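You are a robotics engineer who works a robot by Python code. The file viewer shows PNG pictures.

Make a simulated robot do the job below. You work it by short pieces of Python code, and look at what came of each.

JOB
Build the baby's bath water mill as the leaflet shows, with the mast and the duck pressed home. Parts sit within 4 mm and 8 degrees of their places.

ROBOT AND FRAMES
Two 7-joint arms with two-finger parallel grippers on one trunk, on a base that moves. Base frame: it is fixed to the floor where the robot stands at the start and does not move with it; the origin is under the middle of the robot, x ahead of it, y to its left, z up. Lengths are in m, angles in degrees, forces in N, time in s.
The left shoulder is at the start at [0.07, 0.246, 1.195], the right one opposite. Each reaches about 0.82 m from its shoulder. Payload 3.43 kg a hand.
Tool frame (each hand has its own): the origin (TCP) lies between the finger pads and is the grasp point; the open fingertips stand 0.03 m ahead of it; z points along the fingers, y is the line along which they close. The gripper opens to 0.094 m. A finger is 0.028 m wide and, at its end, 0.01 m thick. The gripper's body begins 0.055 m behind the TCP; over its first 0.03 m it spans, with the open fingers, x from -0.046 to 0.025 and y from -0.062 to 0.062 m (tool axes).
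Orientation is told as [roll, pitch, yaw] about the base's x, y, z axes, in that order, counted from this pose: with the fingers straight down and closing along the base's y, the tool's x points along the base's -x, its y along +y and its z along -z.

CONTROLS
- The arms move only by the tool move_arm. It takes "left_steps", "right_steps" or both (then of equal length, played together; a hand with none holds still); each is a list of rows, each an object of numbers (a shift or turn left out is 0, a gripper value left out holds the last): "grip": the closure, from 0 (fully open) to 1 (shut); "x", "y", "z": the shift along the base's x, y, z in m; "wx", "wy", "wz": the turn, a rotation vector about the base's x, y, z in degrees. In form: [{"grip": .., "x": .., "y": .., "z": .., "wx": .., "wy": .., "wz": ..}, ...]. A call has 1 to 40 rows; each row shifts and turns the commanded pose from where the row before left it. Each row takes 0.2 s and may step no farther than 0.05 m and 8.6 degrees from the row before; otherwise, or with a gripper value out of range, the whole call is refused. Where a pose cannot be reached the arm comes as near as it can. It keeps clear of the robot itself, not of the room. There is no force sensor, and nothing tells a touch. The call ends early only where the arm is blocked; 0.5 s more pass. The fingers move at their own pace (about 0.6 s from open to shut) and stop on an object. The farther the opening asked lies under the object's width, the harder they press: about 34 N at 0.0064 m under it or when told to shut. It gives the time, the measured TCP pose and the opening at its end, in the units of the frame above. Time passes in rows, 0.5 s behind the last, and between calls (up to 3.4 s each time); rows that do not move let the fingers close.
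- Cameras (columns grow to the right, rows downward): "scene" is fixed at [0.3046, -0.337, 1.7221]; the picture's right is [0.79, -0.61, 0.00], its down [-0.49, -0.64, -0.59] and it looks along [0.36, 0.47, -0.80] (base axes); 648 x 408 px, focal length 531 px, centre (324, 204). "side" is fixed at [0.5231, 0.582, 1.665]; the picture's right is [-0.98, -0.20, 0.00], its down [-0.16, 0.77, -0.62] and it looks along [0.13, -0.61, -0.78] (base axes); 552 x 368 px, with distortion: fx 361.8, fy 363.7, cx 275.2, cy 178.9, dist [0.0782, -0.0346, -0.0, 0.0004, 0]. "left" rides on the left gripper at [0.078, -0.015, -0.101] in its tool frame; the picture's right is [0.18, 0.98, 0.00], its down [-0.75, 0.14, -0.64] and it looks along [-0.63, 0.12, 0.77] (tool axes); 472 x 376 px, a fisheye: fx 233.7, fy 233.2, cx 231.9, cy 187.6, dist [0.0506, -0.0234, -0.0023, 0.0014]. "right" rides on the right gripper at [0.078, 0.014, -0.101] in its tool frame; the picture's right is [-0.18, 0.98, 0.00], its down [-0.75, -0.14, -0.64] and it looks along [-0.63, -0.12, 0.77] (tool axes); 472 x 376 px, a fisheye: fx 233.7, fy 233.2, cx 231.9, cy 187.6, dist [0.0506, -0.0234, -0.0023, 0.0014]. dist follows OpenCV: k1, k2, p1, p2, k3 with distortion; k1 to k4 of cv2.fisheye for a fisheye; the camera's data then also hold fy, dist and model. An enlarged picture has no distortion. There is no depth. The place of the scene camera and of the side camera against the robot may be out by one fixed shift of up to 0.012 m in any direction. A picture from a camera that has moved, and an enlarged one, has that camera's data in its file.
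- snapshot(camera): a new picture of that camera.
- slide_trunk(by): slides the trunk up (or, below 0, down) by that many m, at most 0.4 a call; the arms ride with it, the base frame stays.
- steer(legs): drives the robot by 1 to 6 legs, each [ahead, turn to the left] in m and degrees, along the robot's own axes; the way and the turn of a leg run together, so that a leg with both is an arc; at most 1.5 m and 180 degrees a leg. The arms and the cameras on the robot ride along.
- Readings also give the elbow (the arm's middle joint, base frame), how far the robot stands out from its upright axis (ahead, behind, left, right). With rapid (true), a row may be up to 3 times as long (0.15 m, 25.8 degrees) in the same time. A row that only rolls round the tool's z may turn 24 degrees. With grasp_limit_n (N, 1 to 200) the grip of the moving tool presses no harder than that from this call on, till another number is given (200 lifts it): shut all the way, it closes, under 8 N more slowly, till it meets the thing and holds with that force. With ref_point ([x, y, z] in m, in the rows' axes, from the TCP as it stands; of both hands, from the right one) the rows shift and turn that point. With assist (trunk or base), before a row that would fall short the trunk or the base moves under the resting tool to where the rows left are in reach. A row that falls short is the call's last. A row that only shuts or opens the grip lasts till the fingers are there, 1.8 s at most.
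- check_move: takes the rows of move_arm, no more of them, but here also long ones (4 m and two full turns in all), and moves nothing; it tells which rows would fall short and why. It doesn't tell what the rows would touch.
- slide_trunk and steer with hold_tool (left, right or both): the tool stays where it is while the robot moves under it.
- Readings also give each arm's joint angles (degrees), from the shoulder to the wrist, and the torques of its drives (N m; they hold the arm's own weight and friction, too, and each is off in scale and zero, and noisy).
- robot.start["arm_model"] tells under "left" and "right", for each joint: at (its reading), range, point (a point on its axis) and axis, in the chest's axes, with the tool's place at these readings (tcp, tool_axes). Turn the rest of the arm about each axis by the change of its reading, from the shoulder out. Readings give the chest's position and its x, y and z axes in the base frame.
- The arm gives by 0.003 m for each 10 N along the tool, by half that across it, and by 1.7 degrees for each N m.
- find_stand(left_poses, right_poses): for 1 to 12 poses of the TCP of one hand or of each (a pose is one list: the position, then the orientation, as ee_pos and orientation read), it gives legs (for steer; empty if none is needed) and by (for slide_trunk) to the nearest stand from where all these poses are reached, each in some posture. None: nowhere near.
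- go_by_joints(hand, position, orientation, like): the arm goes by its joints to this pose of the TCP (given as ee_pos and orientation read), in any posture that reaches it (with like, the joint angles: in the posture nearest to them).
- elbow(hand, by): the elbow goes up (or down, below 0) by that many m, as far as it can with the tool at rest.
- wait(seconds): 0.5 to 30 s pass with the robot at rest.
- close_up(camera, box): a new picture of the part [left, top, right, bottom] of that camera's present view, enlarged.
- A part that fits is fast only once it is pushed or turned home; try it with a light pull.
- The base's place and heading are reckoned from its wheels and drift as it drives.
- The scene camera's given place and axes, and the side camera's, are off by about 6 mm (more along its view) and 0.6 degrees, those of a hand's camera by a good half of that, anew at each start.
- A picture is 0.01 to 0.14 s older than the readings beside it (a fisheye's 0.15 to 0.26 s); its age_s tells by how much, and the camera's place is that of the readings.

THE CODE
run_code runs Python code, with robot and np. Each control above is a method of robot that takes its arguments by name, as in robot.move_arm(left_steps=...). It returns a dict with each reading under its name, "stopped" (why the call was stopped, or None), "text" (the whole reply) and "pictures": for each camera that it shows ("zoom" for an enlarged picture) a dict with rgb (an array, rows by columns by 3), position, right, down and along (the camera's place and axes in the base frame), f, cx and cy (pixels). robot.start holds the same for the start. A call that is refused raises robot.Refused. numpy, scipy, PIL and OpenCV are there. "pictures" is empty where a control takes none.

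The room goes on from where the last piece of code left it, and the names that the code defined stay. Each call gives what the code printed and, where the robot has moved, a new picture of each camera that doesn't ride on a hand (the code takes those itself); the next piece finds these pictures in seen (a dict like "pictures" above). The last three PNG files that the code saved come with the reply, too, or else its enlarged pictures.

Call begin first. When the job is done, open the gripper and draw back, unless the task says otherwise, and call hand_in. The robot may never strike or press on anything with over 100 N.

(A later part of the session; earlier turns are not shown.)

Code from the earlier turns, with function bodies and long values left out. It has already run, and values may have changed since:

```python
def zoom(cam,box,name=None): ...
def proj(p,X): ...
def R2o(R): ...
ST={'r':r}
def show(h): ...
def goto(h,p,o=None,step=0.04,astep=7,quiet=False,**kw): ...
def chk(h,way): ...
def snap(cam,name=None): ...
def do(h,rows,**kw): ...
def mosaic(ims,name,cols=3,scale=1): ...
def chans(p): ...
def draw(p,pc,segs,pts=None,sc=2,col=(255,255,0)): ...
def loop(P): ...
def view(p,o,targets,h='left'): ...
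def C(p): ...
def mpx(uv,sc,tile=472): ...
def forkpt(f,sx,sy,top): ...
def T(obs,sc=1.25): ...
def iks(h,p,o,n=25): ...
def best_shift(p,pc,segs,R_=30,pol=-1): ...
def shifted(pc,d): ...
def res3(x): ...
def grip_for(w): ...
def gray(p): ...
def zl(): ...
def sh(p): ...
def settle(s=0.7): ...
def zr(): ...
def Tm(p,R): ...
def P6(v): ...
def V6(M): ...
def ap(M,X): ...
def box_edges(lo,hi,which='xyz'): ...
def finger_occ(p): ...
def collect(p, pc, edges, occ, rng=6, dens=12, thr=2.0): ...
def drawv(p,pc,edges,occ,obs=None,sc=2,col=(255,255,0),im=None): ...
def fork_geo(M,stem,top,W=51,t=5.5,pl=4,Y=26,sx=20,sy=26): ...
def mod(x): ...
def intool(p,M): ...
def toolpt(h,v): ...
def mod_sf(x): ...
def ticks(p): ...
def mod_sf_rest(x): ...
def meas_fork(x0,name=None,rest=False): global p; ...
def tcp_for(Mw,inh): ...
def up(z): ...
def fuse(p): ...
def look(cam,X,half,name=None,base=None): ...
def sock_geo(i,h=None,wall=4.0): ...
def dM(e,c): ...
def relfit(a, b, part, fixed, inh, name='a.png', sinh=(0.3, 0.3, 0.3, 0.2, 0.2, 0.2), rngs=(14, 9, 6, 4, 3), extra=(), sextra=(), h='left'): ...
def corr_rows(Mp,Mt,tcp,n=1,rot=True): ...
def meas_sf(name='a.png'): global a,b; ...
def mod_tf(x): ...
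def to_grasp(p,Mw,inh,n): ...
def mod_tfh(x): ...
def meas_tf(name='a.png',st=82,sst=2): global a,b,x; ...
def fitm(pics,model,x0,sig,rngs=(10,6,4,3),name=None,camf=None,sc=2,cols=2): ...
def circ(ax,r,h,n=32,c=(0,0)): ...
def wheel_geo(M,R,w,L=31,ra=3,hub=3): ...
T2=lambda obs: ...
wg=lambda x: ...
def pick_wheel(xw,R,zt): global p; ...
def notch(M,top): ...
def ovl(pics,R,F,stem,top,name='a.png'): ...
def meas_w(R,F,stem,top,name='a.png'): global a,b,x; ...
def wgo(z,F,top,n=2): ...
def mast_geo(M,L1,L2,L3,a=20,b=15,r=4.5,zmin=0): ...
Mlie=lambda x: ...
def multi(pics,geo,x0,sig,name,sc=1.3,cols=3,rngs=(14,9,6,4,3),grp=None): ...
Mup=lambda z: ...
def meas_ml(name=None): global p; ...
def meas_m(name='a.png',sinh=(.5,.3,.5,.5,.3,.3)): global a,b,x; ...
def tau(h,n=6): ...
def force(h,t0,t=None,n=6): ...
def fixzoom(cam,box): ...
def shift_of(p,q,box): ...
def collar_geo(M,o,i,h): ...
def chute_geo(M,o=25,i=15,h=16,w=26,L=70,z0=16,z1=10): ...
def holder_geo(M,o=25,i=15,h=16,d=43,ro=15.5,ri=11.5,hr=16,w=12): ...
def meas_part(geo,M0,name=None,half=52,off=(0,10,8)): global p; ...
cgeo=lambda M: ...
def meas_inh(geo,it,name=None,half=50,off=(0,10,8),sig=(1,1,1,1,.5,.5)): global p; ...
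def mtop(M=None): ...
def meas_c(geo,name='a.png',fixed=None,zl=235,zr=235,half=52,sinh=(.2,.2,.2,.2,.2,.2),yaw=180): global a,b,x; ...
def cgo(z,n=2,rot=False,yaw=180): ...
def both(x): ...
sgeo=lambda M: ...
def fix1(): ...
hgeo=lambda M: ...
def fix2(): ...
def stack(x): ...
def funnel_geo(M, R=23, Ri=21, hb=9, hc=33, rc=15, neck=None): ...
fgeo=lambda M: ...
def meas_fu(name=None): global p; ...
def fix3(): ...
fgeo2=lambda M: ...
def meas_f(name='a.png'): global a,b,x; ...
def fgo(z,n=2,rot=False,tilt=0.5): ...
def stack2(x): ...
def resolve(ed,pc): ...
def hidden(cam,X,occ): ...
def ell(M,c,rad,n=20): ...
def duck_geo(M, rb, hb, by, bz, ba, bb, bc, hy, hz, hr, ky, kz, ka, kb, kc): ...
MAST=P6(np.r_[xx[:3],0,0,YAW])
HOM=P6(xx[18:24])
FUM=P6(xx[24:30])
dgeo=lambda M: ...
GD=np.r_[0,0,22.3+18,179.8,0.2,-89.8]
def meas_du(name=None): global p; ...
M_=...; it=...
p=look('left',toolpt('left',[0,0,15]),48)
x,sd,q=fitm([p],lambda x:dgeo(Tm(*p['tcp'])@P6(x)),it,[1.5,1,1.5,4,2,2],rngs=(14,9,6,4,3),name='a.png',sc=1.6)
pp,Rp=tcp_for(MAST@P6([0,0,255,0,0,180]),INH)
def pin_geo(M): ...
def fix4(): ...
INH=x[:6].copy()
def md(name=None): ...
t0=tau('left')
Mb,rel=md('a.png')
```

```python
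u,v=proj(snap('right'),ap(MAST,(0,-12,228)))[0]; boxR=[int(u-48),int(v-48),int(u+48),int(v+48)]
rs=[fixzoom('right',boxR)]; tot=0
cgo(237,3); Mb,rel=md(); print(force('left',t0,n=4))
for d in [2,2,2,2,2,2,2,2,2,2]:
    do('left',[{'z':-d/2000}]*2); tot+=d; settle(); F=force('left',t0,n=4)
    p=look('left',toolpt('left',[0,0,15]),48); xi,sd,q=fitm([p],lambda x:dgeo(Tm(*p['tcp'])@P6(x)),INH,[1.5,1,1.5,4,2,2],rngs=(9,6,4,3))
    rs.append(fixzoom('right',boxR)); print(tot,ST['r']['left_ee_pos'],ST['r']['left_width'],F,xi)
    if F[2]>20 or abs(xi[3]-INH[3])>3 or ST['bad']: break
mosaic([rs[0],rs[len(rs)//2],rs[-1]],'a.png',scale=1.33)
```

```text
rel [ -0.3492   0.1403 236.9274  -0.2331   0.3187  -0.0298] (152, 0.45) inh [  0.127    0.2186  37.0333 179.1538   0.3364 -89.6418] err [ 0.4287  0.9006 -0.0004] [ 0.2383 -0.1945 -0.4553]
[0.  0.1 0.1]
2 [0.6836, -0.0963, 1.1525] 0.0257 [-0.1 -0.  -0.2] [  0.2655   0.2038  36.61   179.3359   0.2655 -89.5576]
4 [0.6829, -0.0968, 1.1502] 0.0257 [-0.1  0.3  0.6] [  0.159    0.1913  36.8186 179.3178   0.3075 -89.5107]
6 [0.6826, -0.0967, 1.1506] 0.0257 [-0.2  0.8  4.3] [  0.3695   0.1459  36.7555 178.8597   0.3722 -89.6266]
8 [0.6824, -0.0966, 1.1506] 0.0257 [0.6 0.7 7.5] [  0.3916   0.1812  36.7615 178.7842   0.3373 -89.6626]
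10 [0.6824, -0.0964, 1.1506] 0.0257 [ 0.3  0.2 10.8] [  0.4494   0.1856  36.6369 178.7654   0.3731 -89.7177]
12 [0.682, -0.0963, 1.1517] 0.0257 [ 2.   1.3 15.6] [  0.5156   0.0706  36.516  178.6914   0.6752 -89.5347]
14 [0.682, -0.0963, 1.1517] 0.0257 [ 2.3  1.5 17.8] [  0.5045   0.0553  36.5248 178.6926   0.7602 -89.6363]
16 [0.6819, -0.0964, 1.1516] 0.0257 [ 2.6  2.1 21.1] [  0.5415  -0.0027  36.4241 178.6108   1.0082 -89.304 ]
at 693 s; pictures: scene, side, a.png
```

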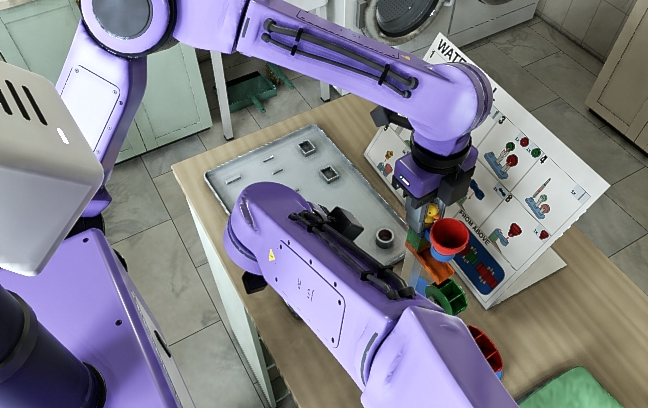

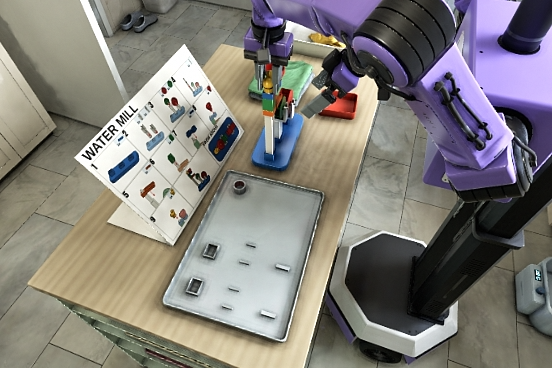

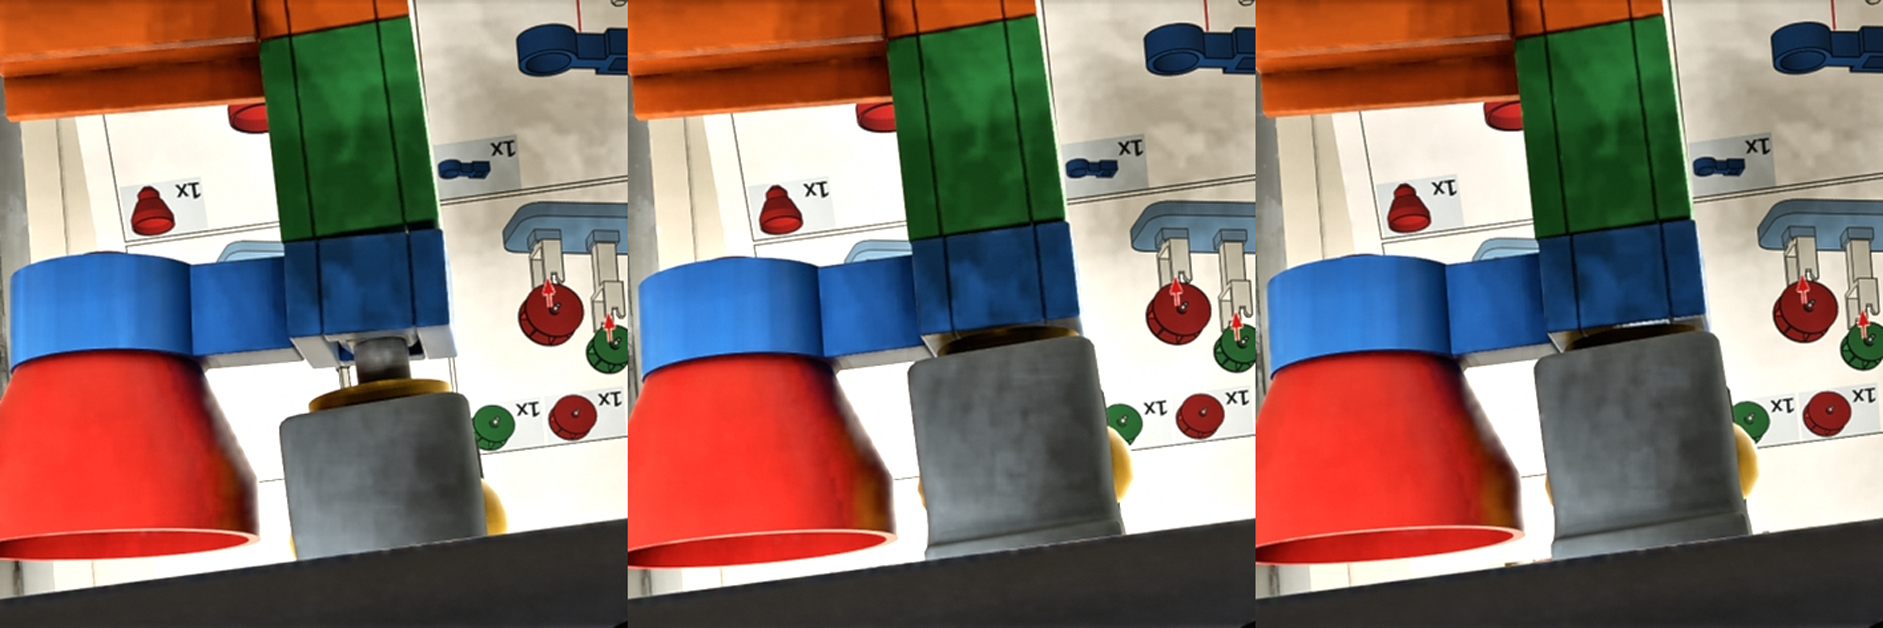

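```python
do('left',[{'z':0.0028}]*4); settle(); print(force('left',t0,n=5),ST['r']['left_ee_pos']); r0=fixzoom('right',boxR); rs=[r0]
for d in [1.0,1.0,1.0]:
    do('left',[{'z':d/1000}]); settle(); F=force('left',t0,n=6); q_=fixzoom('right',boxR); rs.append(q_)
    print(F,ST['r']['left_ee_pos'],'spacer',shift_of(r0,q_,(185,10,330,60)),'holder',shift_of(r0,q_,(200,160,345,200)),'finger',shift_of(r0,q_,(205,262,260,330)),'leaflet',shift_of(r0,q_,(385,170,440,260)))
    if F[2]<-2.2: break
mosaic([rs[0],rs[-1]],'a.png',cols=2,scale=1.8)
```

```text
[ 0.8 -0.8  3.3] [0.6824, -0.0959, 1.1516]
[ 0.6 -0.3  2.2] [0.6826, -0.0962, 1.1516] spacer [-1.2  1. ] holder [-1.8  0.5] finger [-1.8  0.8] leaflet [-0.5  0.2]
[ 0.7 -1.1 -2. ] [0.6825, -0.096, 1.1516] spacer [-0.5  0.8] holder [-1.  1.] finger [-0.8  1.2] leaflet [-0.2  0.8]
[ 0.4 -0.4 -4. ] [0.6847, -0.0972, 1.1517] spacer [-1.8  2.5] holder [-3.  2.] finger [-2.8  3.2] leaflet [-0.5  1.2]
at 710 s; pictures: scene, side, a.png
```

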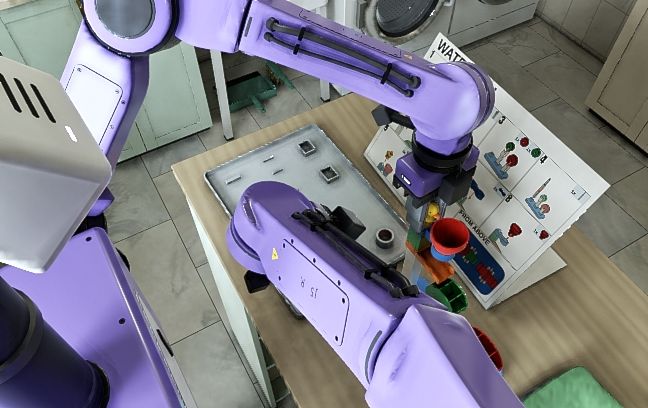

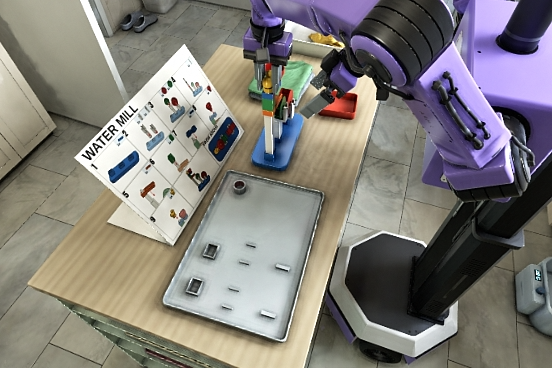

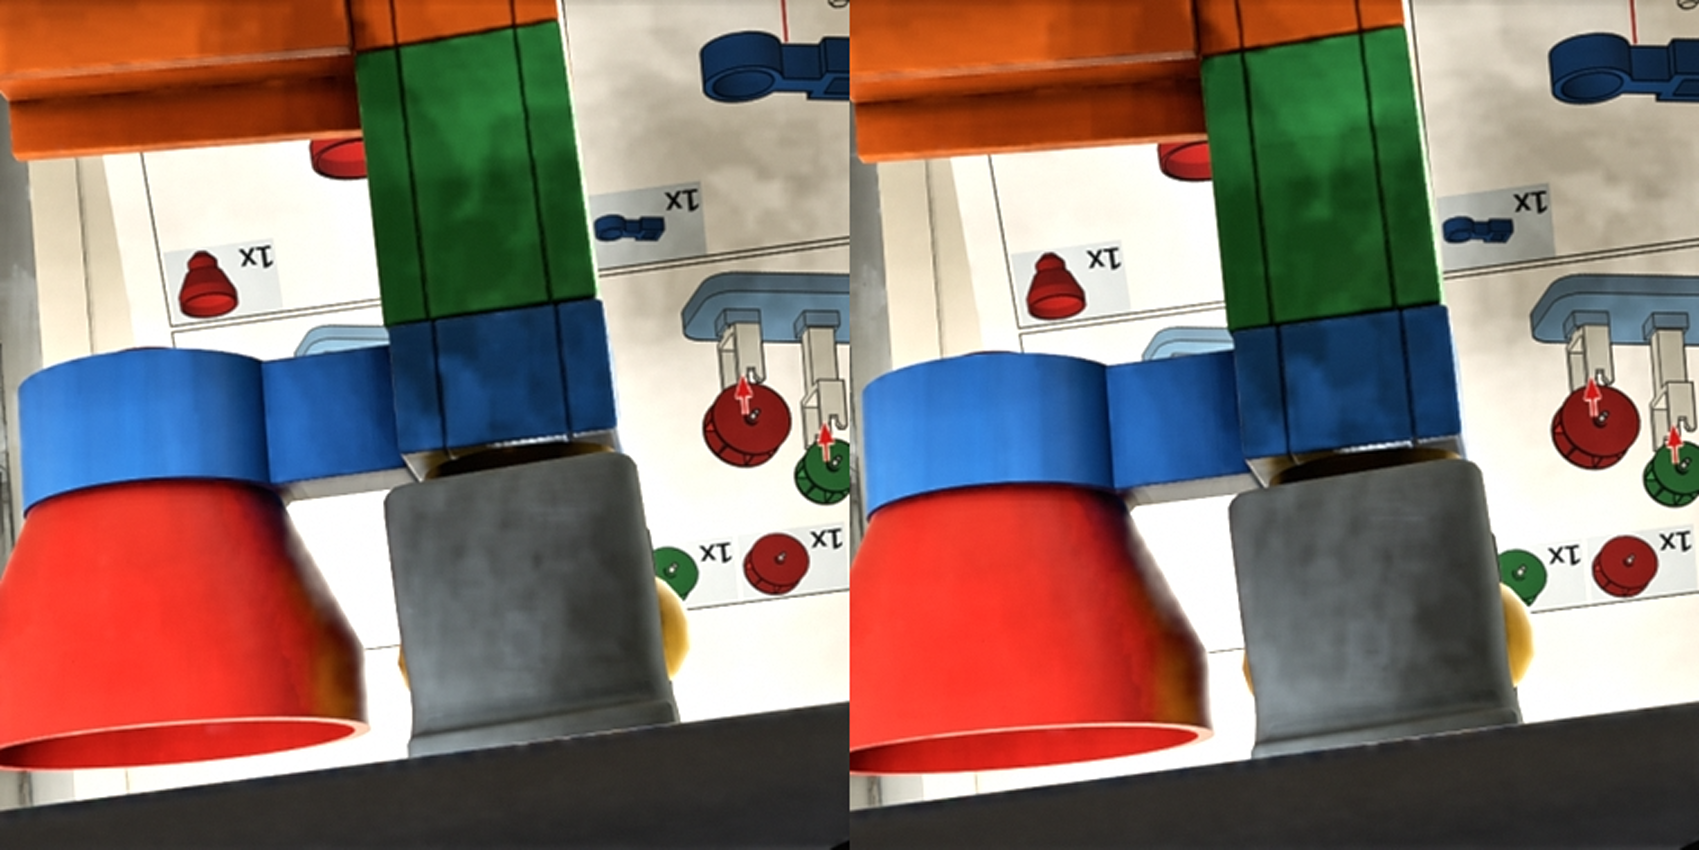

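```python
do('left',[{'z':-0.0016}]); settle(); print(force('left',t0,n=4))
do('left',[{'grip':grip_for(0.055)}]); settle(0.5)
do('left',[{'z':0.01}]*2+[{'z':0.02}]*2); do('left',[{'grip':0.0}]); settle(); show('left')
goto('right',[0.555,-0.11,1.165],[0,-35,-5]); settle()
a=look('left',ap(MAST,(0,-18,245)),60); b=look('right',ap(MAST,(0,-20,228)),58)
def stack3(x):
    E,O=stack2(x); e,o=dgeo(P6(x[:6])@P6(x[30:36])); return E+e,O+o
xx,sd,q=multi([a,b],stack3,np.r_[V6(MAST),0,0,165,-.3,0,180,0,0,181,0,0,180,0,0,217,-1,0,180,0,-47,262.5,-1,0,180,0,0,233,0,0,180],[1,1,.5,.3,.3,.5]+[.5,.5,1,2,2,2]*3+[1,1,1,2,2,0]+[1,1,1,2,2,3],'a.png',sc=2,cols=2,rngs=(9,7,5,4,3)); print(xx.reshape(-1,6),q)
```

```text
[-0.3 -0.1 -0. ]
left t 717.9 pos [0.6827, -0.097, 1.2108] ori [0.3, -0.5, -94.8] w 0.0938 q [146.4, 11.1, 45.6, 81.7, -1.5, -96.7, -16.1] tau [11.8, 3.45, 3.84, -6.08, 0.01, 0.22, 0.1] stopped None
right t 718.7 pos [0.5534, -0.1101, 1.1652] ori [0.1, -35.1, -4.7] w 0.0935 q [141.8, 13.5, 75.6, 120.2, 74.1, 85.3, -103.2] tau [9.29, 3.98, 5.88, -6.09, -0.41, 0.0, -0.07] stopped None
[[683.3667 -96.3591 881.9637  -0.0594   0.2261  -5.0147]
 [  0.0714   0.1997 165.2653  -0.8111   0.6452 179.4799]
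 [ -0.2169  -0.1424 180.7985  -0.296   -2.3986 179.6781]
 [ -0.0336   0.2306 217.7471  -1.6746  -0.4327 180.4169]
 [  0.8254 -47.6923 262.0873  -1.9526  -0.1703 180.    ]
 [  0.3465   0.2651 233.5541  -0.8267  -0.3929 179.4496]] (501, 0.37)
at 719 s; pictures: scene, side, a.png
```

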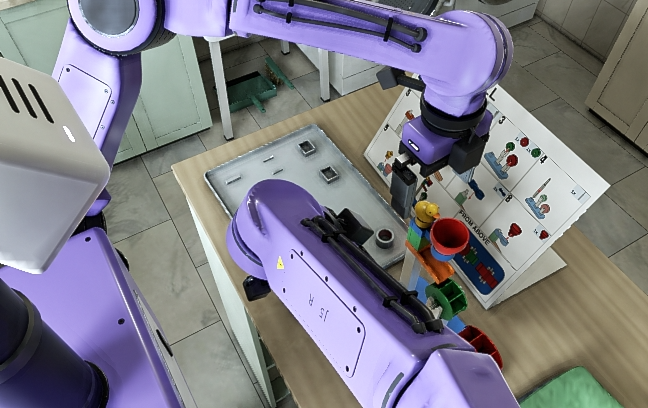

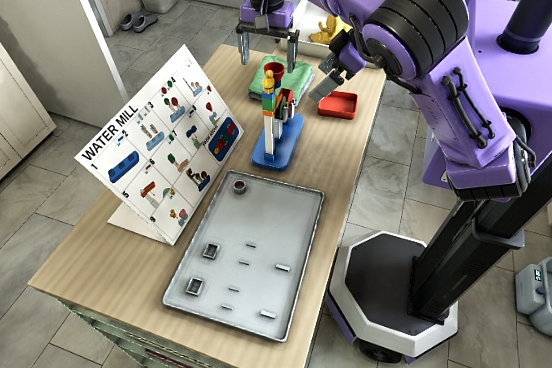

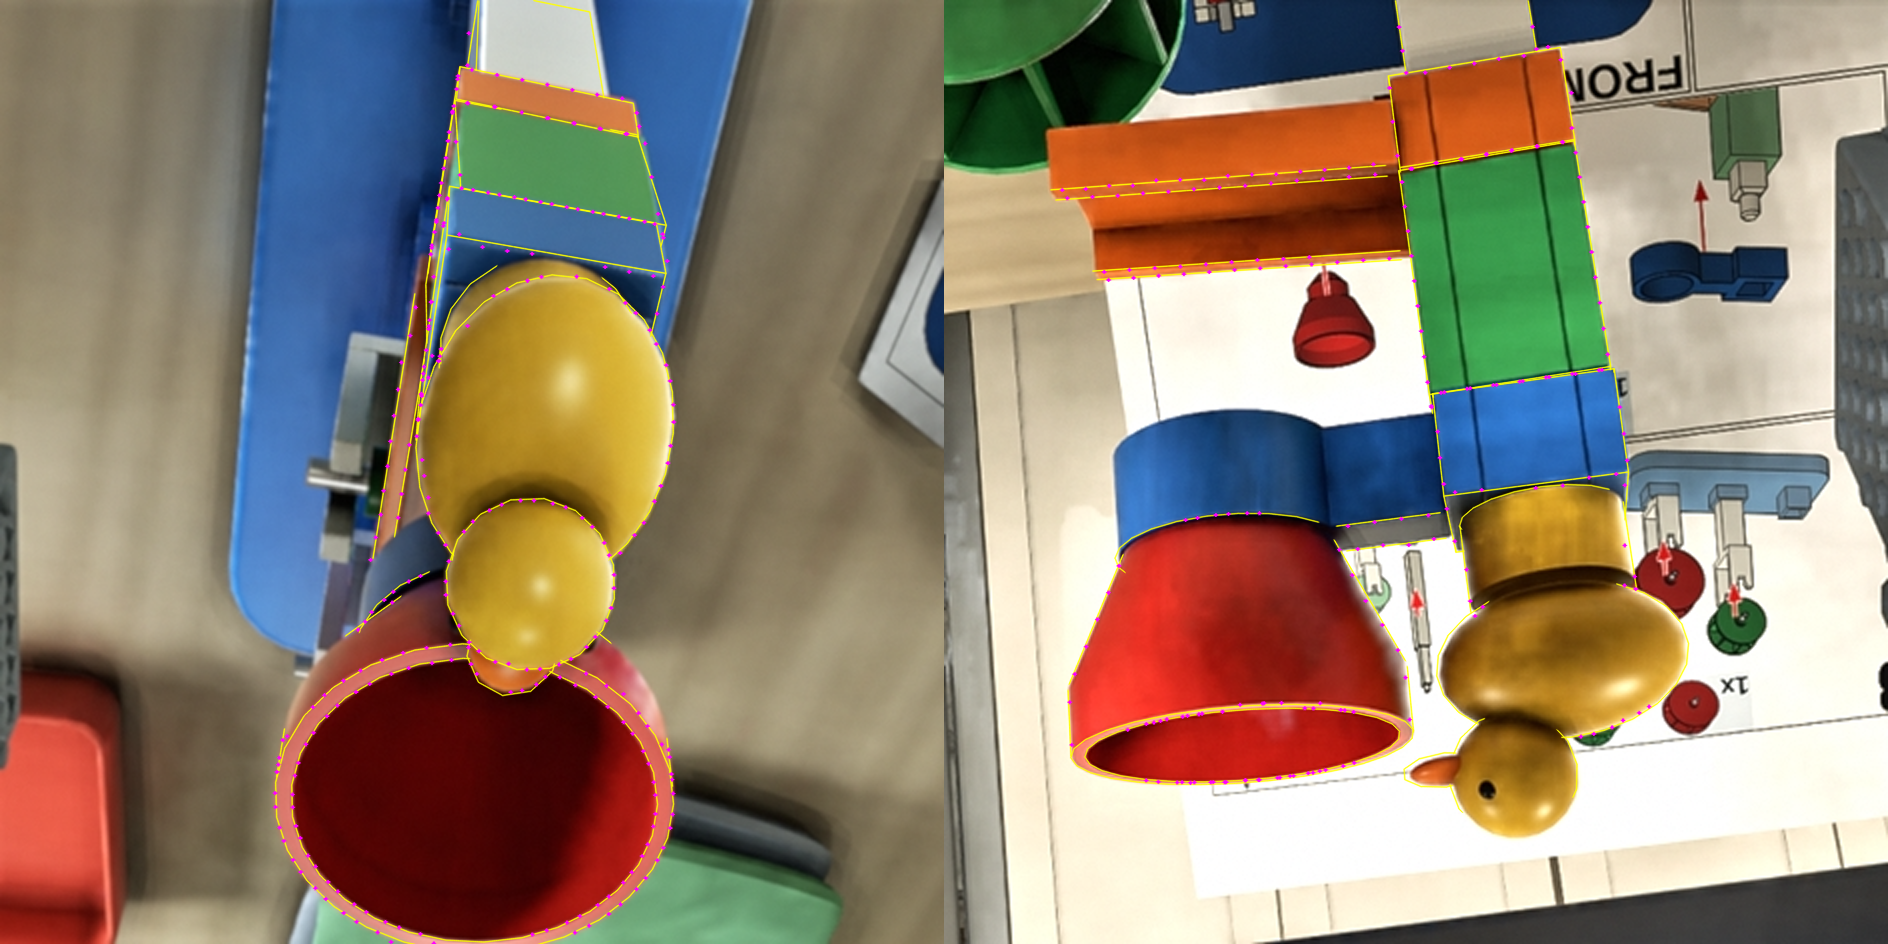

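```python
import inspect
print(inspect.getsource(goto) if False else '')
show('left'); show('right')
print(chk('left',[([0.683,-0.097,1.225],[0,0,-95]),([0.62,0.15,1.21],[0,0,-95])]))
print(chk('right',[([0.52,-0.25,1.15],[0,-33,-5])]))
```

```text
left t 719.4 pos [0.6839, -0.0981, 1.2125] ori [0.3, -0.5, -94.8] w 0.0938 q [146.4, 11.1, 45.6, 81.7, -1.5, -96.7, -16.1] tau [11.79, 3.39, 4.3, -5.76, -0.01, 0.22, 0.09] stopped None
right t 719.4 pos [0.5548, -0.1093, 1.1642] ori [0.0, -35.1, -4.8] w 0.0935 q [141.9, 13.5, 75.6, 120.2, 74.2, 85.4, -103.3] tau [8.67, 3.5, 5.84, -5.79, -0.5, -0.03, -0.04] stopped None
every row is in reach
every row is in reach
at 719 s; pictures: scene, side
```

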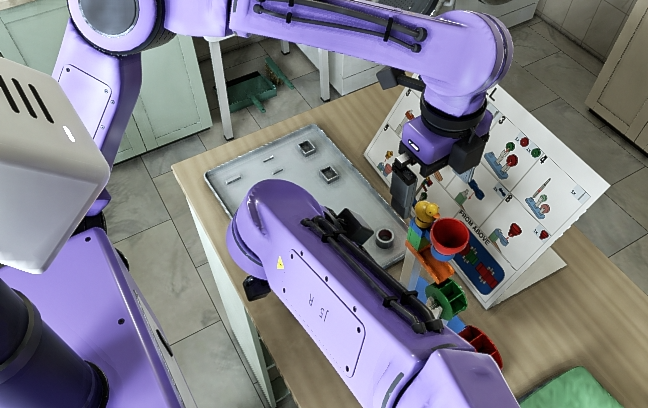

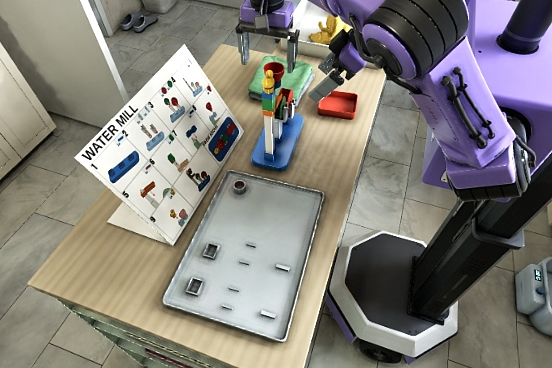

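```python
goto('left',[0.683,-0.097,1.23],[0,0,-95])
print(ST['bad'])
if not ST['bad']:
    goto('left',[0.60,0.15,1.23],[0,0,-95])
    print(ST['bad'])
if not ST['bad']:
    goto('right',[0.52,-0.25,1.165],[0,-33,-5])
    print(ST['bad'])
show('left'); show('right')
snap('right','r_final.png')
```

```text
left t 720.1 pos [0.681, -0.0966, 1.2309] ori [0.0, -0.3, -94.9] w 0.0938 q [147.5, 10.7, 45.7, 79.7, 1.4, -100.5, -15.2] tau [11.75, 3.14, 3.93, -5.86, 0.1, 0.19, 0.13] stopped None
False
left t 722.1 pos [0.6017, 0.1498, 1.2284] ori [0.2, -0.1, -94.9] w 0.0938 q [163.3, 63.6, 45.2, 113.4, -10.9, -126.8, -1.7] tau [7.03, -7.85, 5.92, -4.05, 0.05, 0.17, 0.16] stopped None
False
right t 723.8 pos [0.5211, -0.2512, 1.1647] ori [-0.3, -33.0, -4.6] w 0.0935 q [149.4, 45.4, 67.5, 141.5, 73.9, 86.7, -116.0] tau [6.83, -1.93, 5.6, -6.09, -0.45, -0.04, -0.08] stopped None
False
left t 723.8 pos [0.6021, 0.1504, 1.2278] ori [0.2, 0.1, -94.9] w 0.0938 q [163.3, 63.4, 45.1, 113.3, -10.8, -126.9, -1.6] tau [7.54, -7.67, 5.84, -3.71, -0.06, 0.23, 0.11] stopped None
right t 723.8 pos [0.5211, -0.2512, 1.1647] ori [-0.3, -33.0, -4.6] w 0.0935 q [149.4, 45.4, 67.5, 141.5, 73.9, 86.7, -116.0] tau [6.83, -1.93, 5.6, -6.09, -0.45, -0.04, -0.08] stopped None
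at 724 s; pictures: scene, side, r_final.png
```

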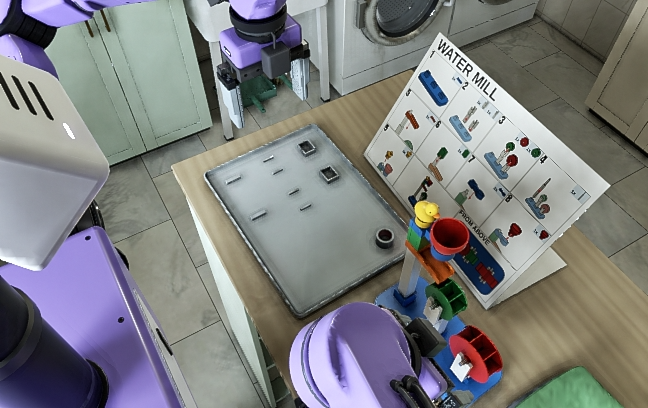

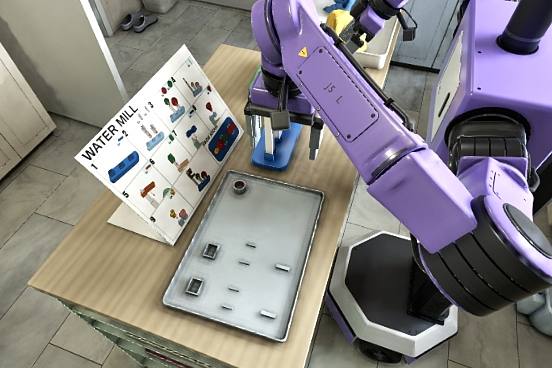

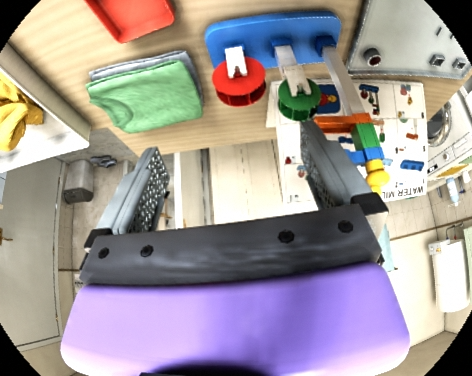

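```python
zoom('scene',[360,185,520,400],'f1.png')
zoom('scene',[440,195,530,310],'f2.png')
zoom('right',[200,5,400,200],'f3.png')
```

```text
at 724 s; pictures: f1.png, f2.png, f3.png
```

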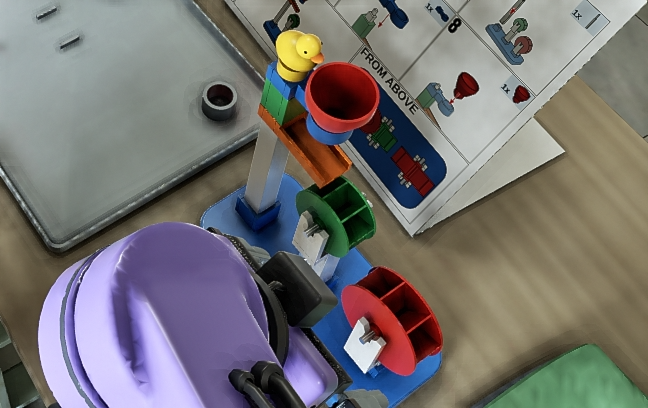

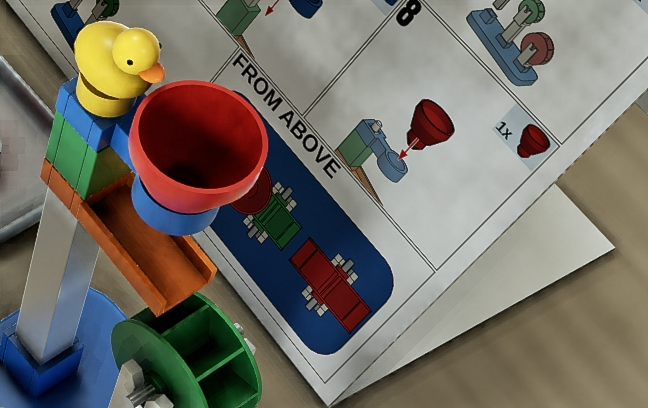

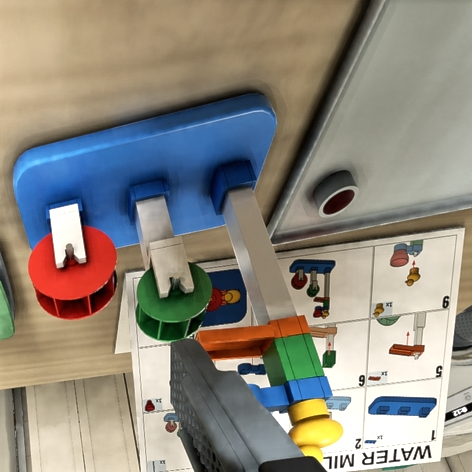

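```python
zoom('scene',[365,220,405,258],'g1.png')
zoom('side',[150,130,330,345],'g2.png')
zoom('side',[75,40,250,250],'g3.png')
```

```text
at 724 s; pictures: g1.png, g2.png, g3.png
```

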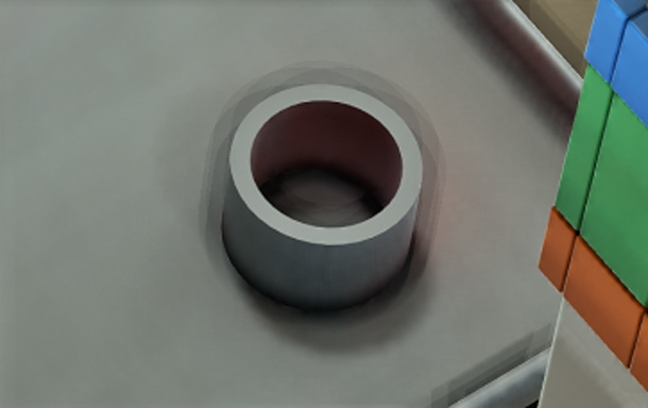

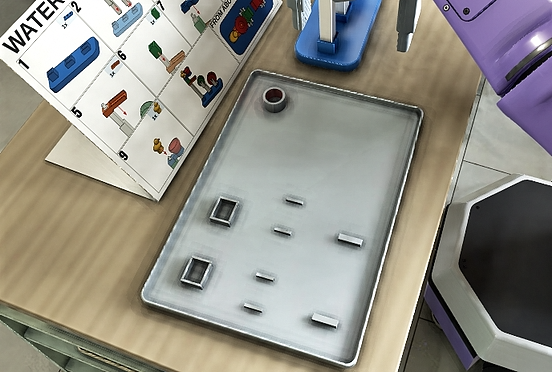

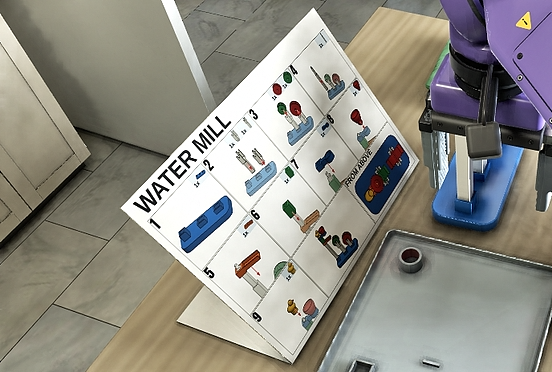

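Request:
hand_in()

```text
Handed in.
```

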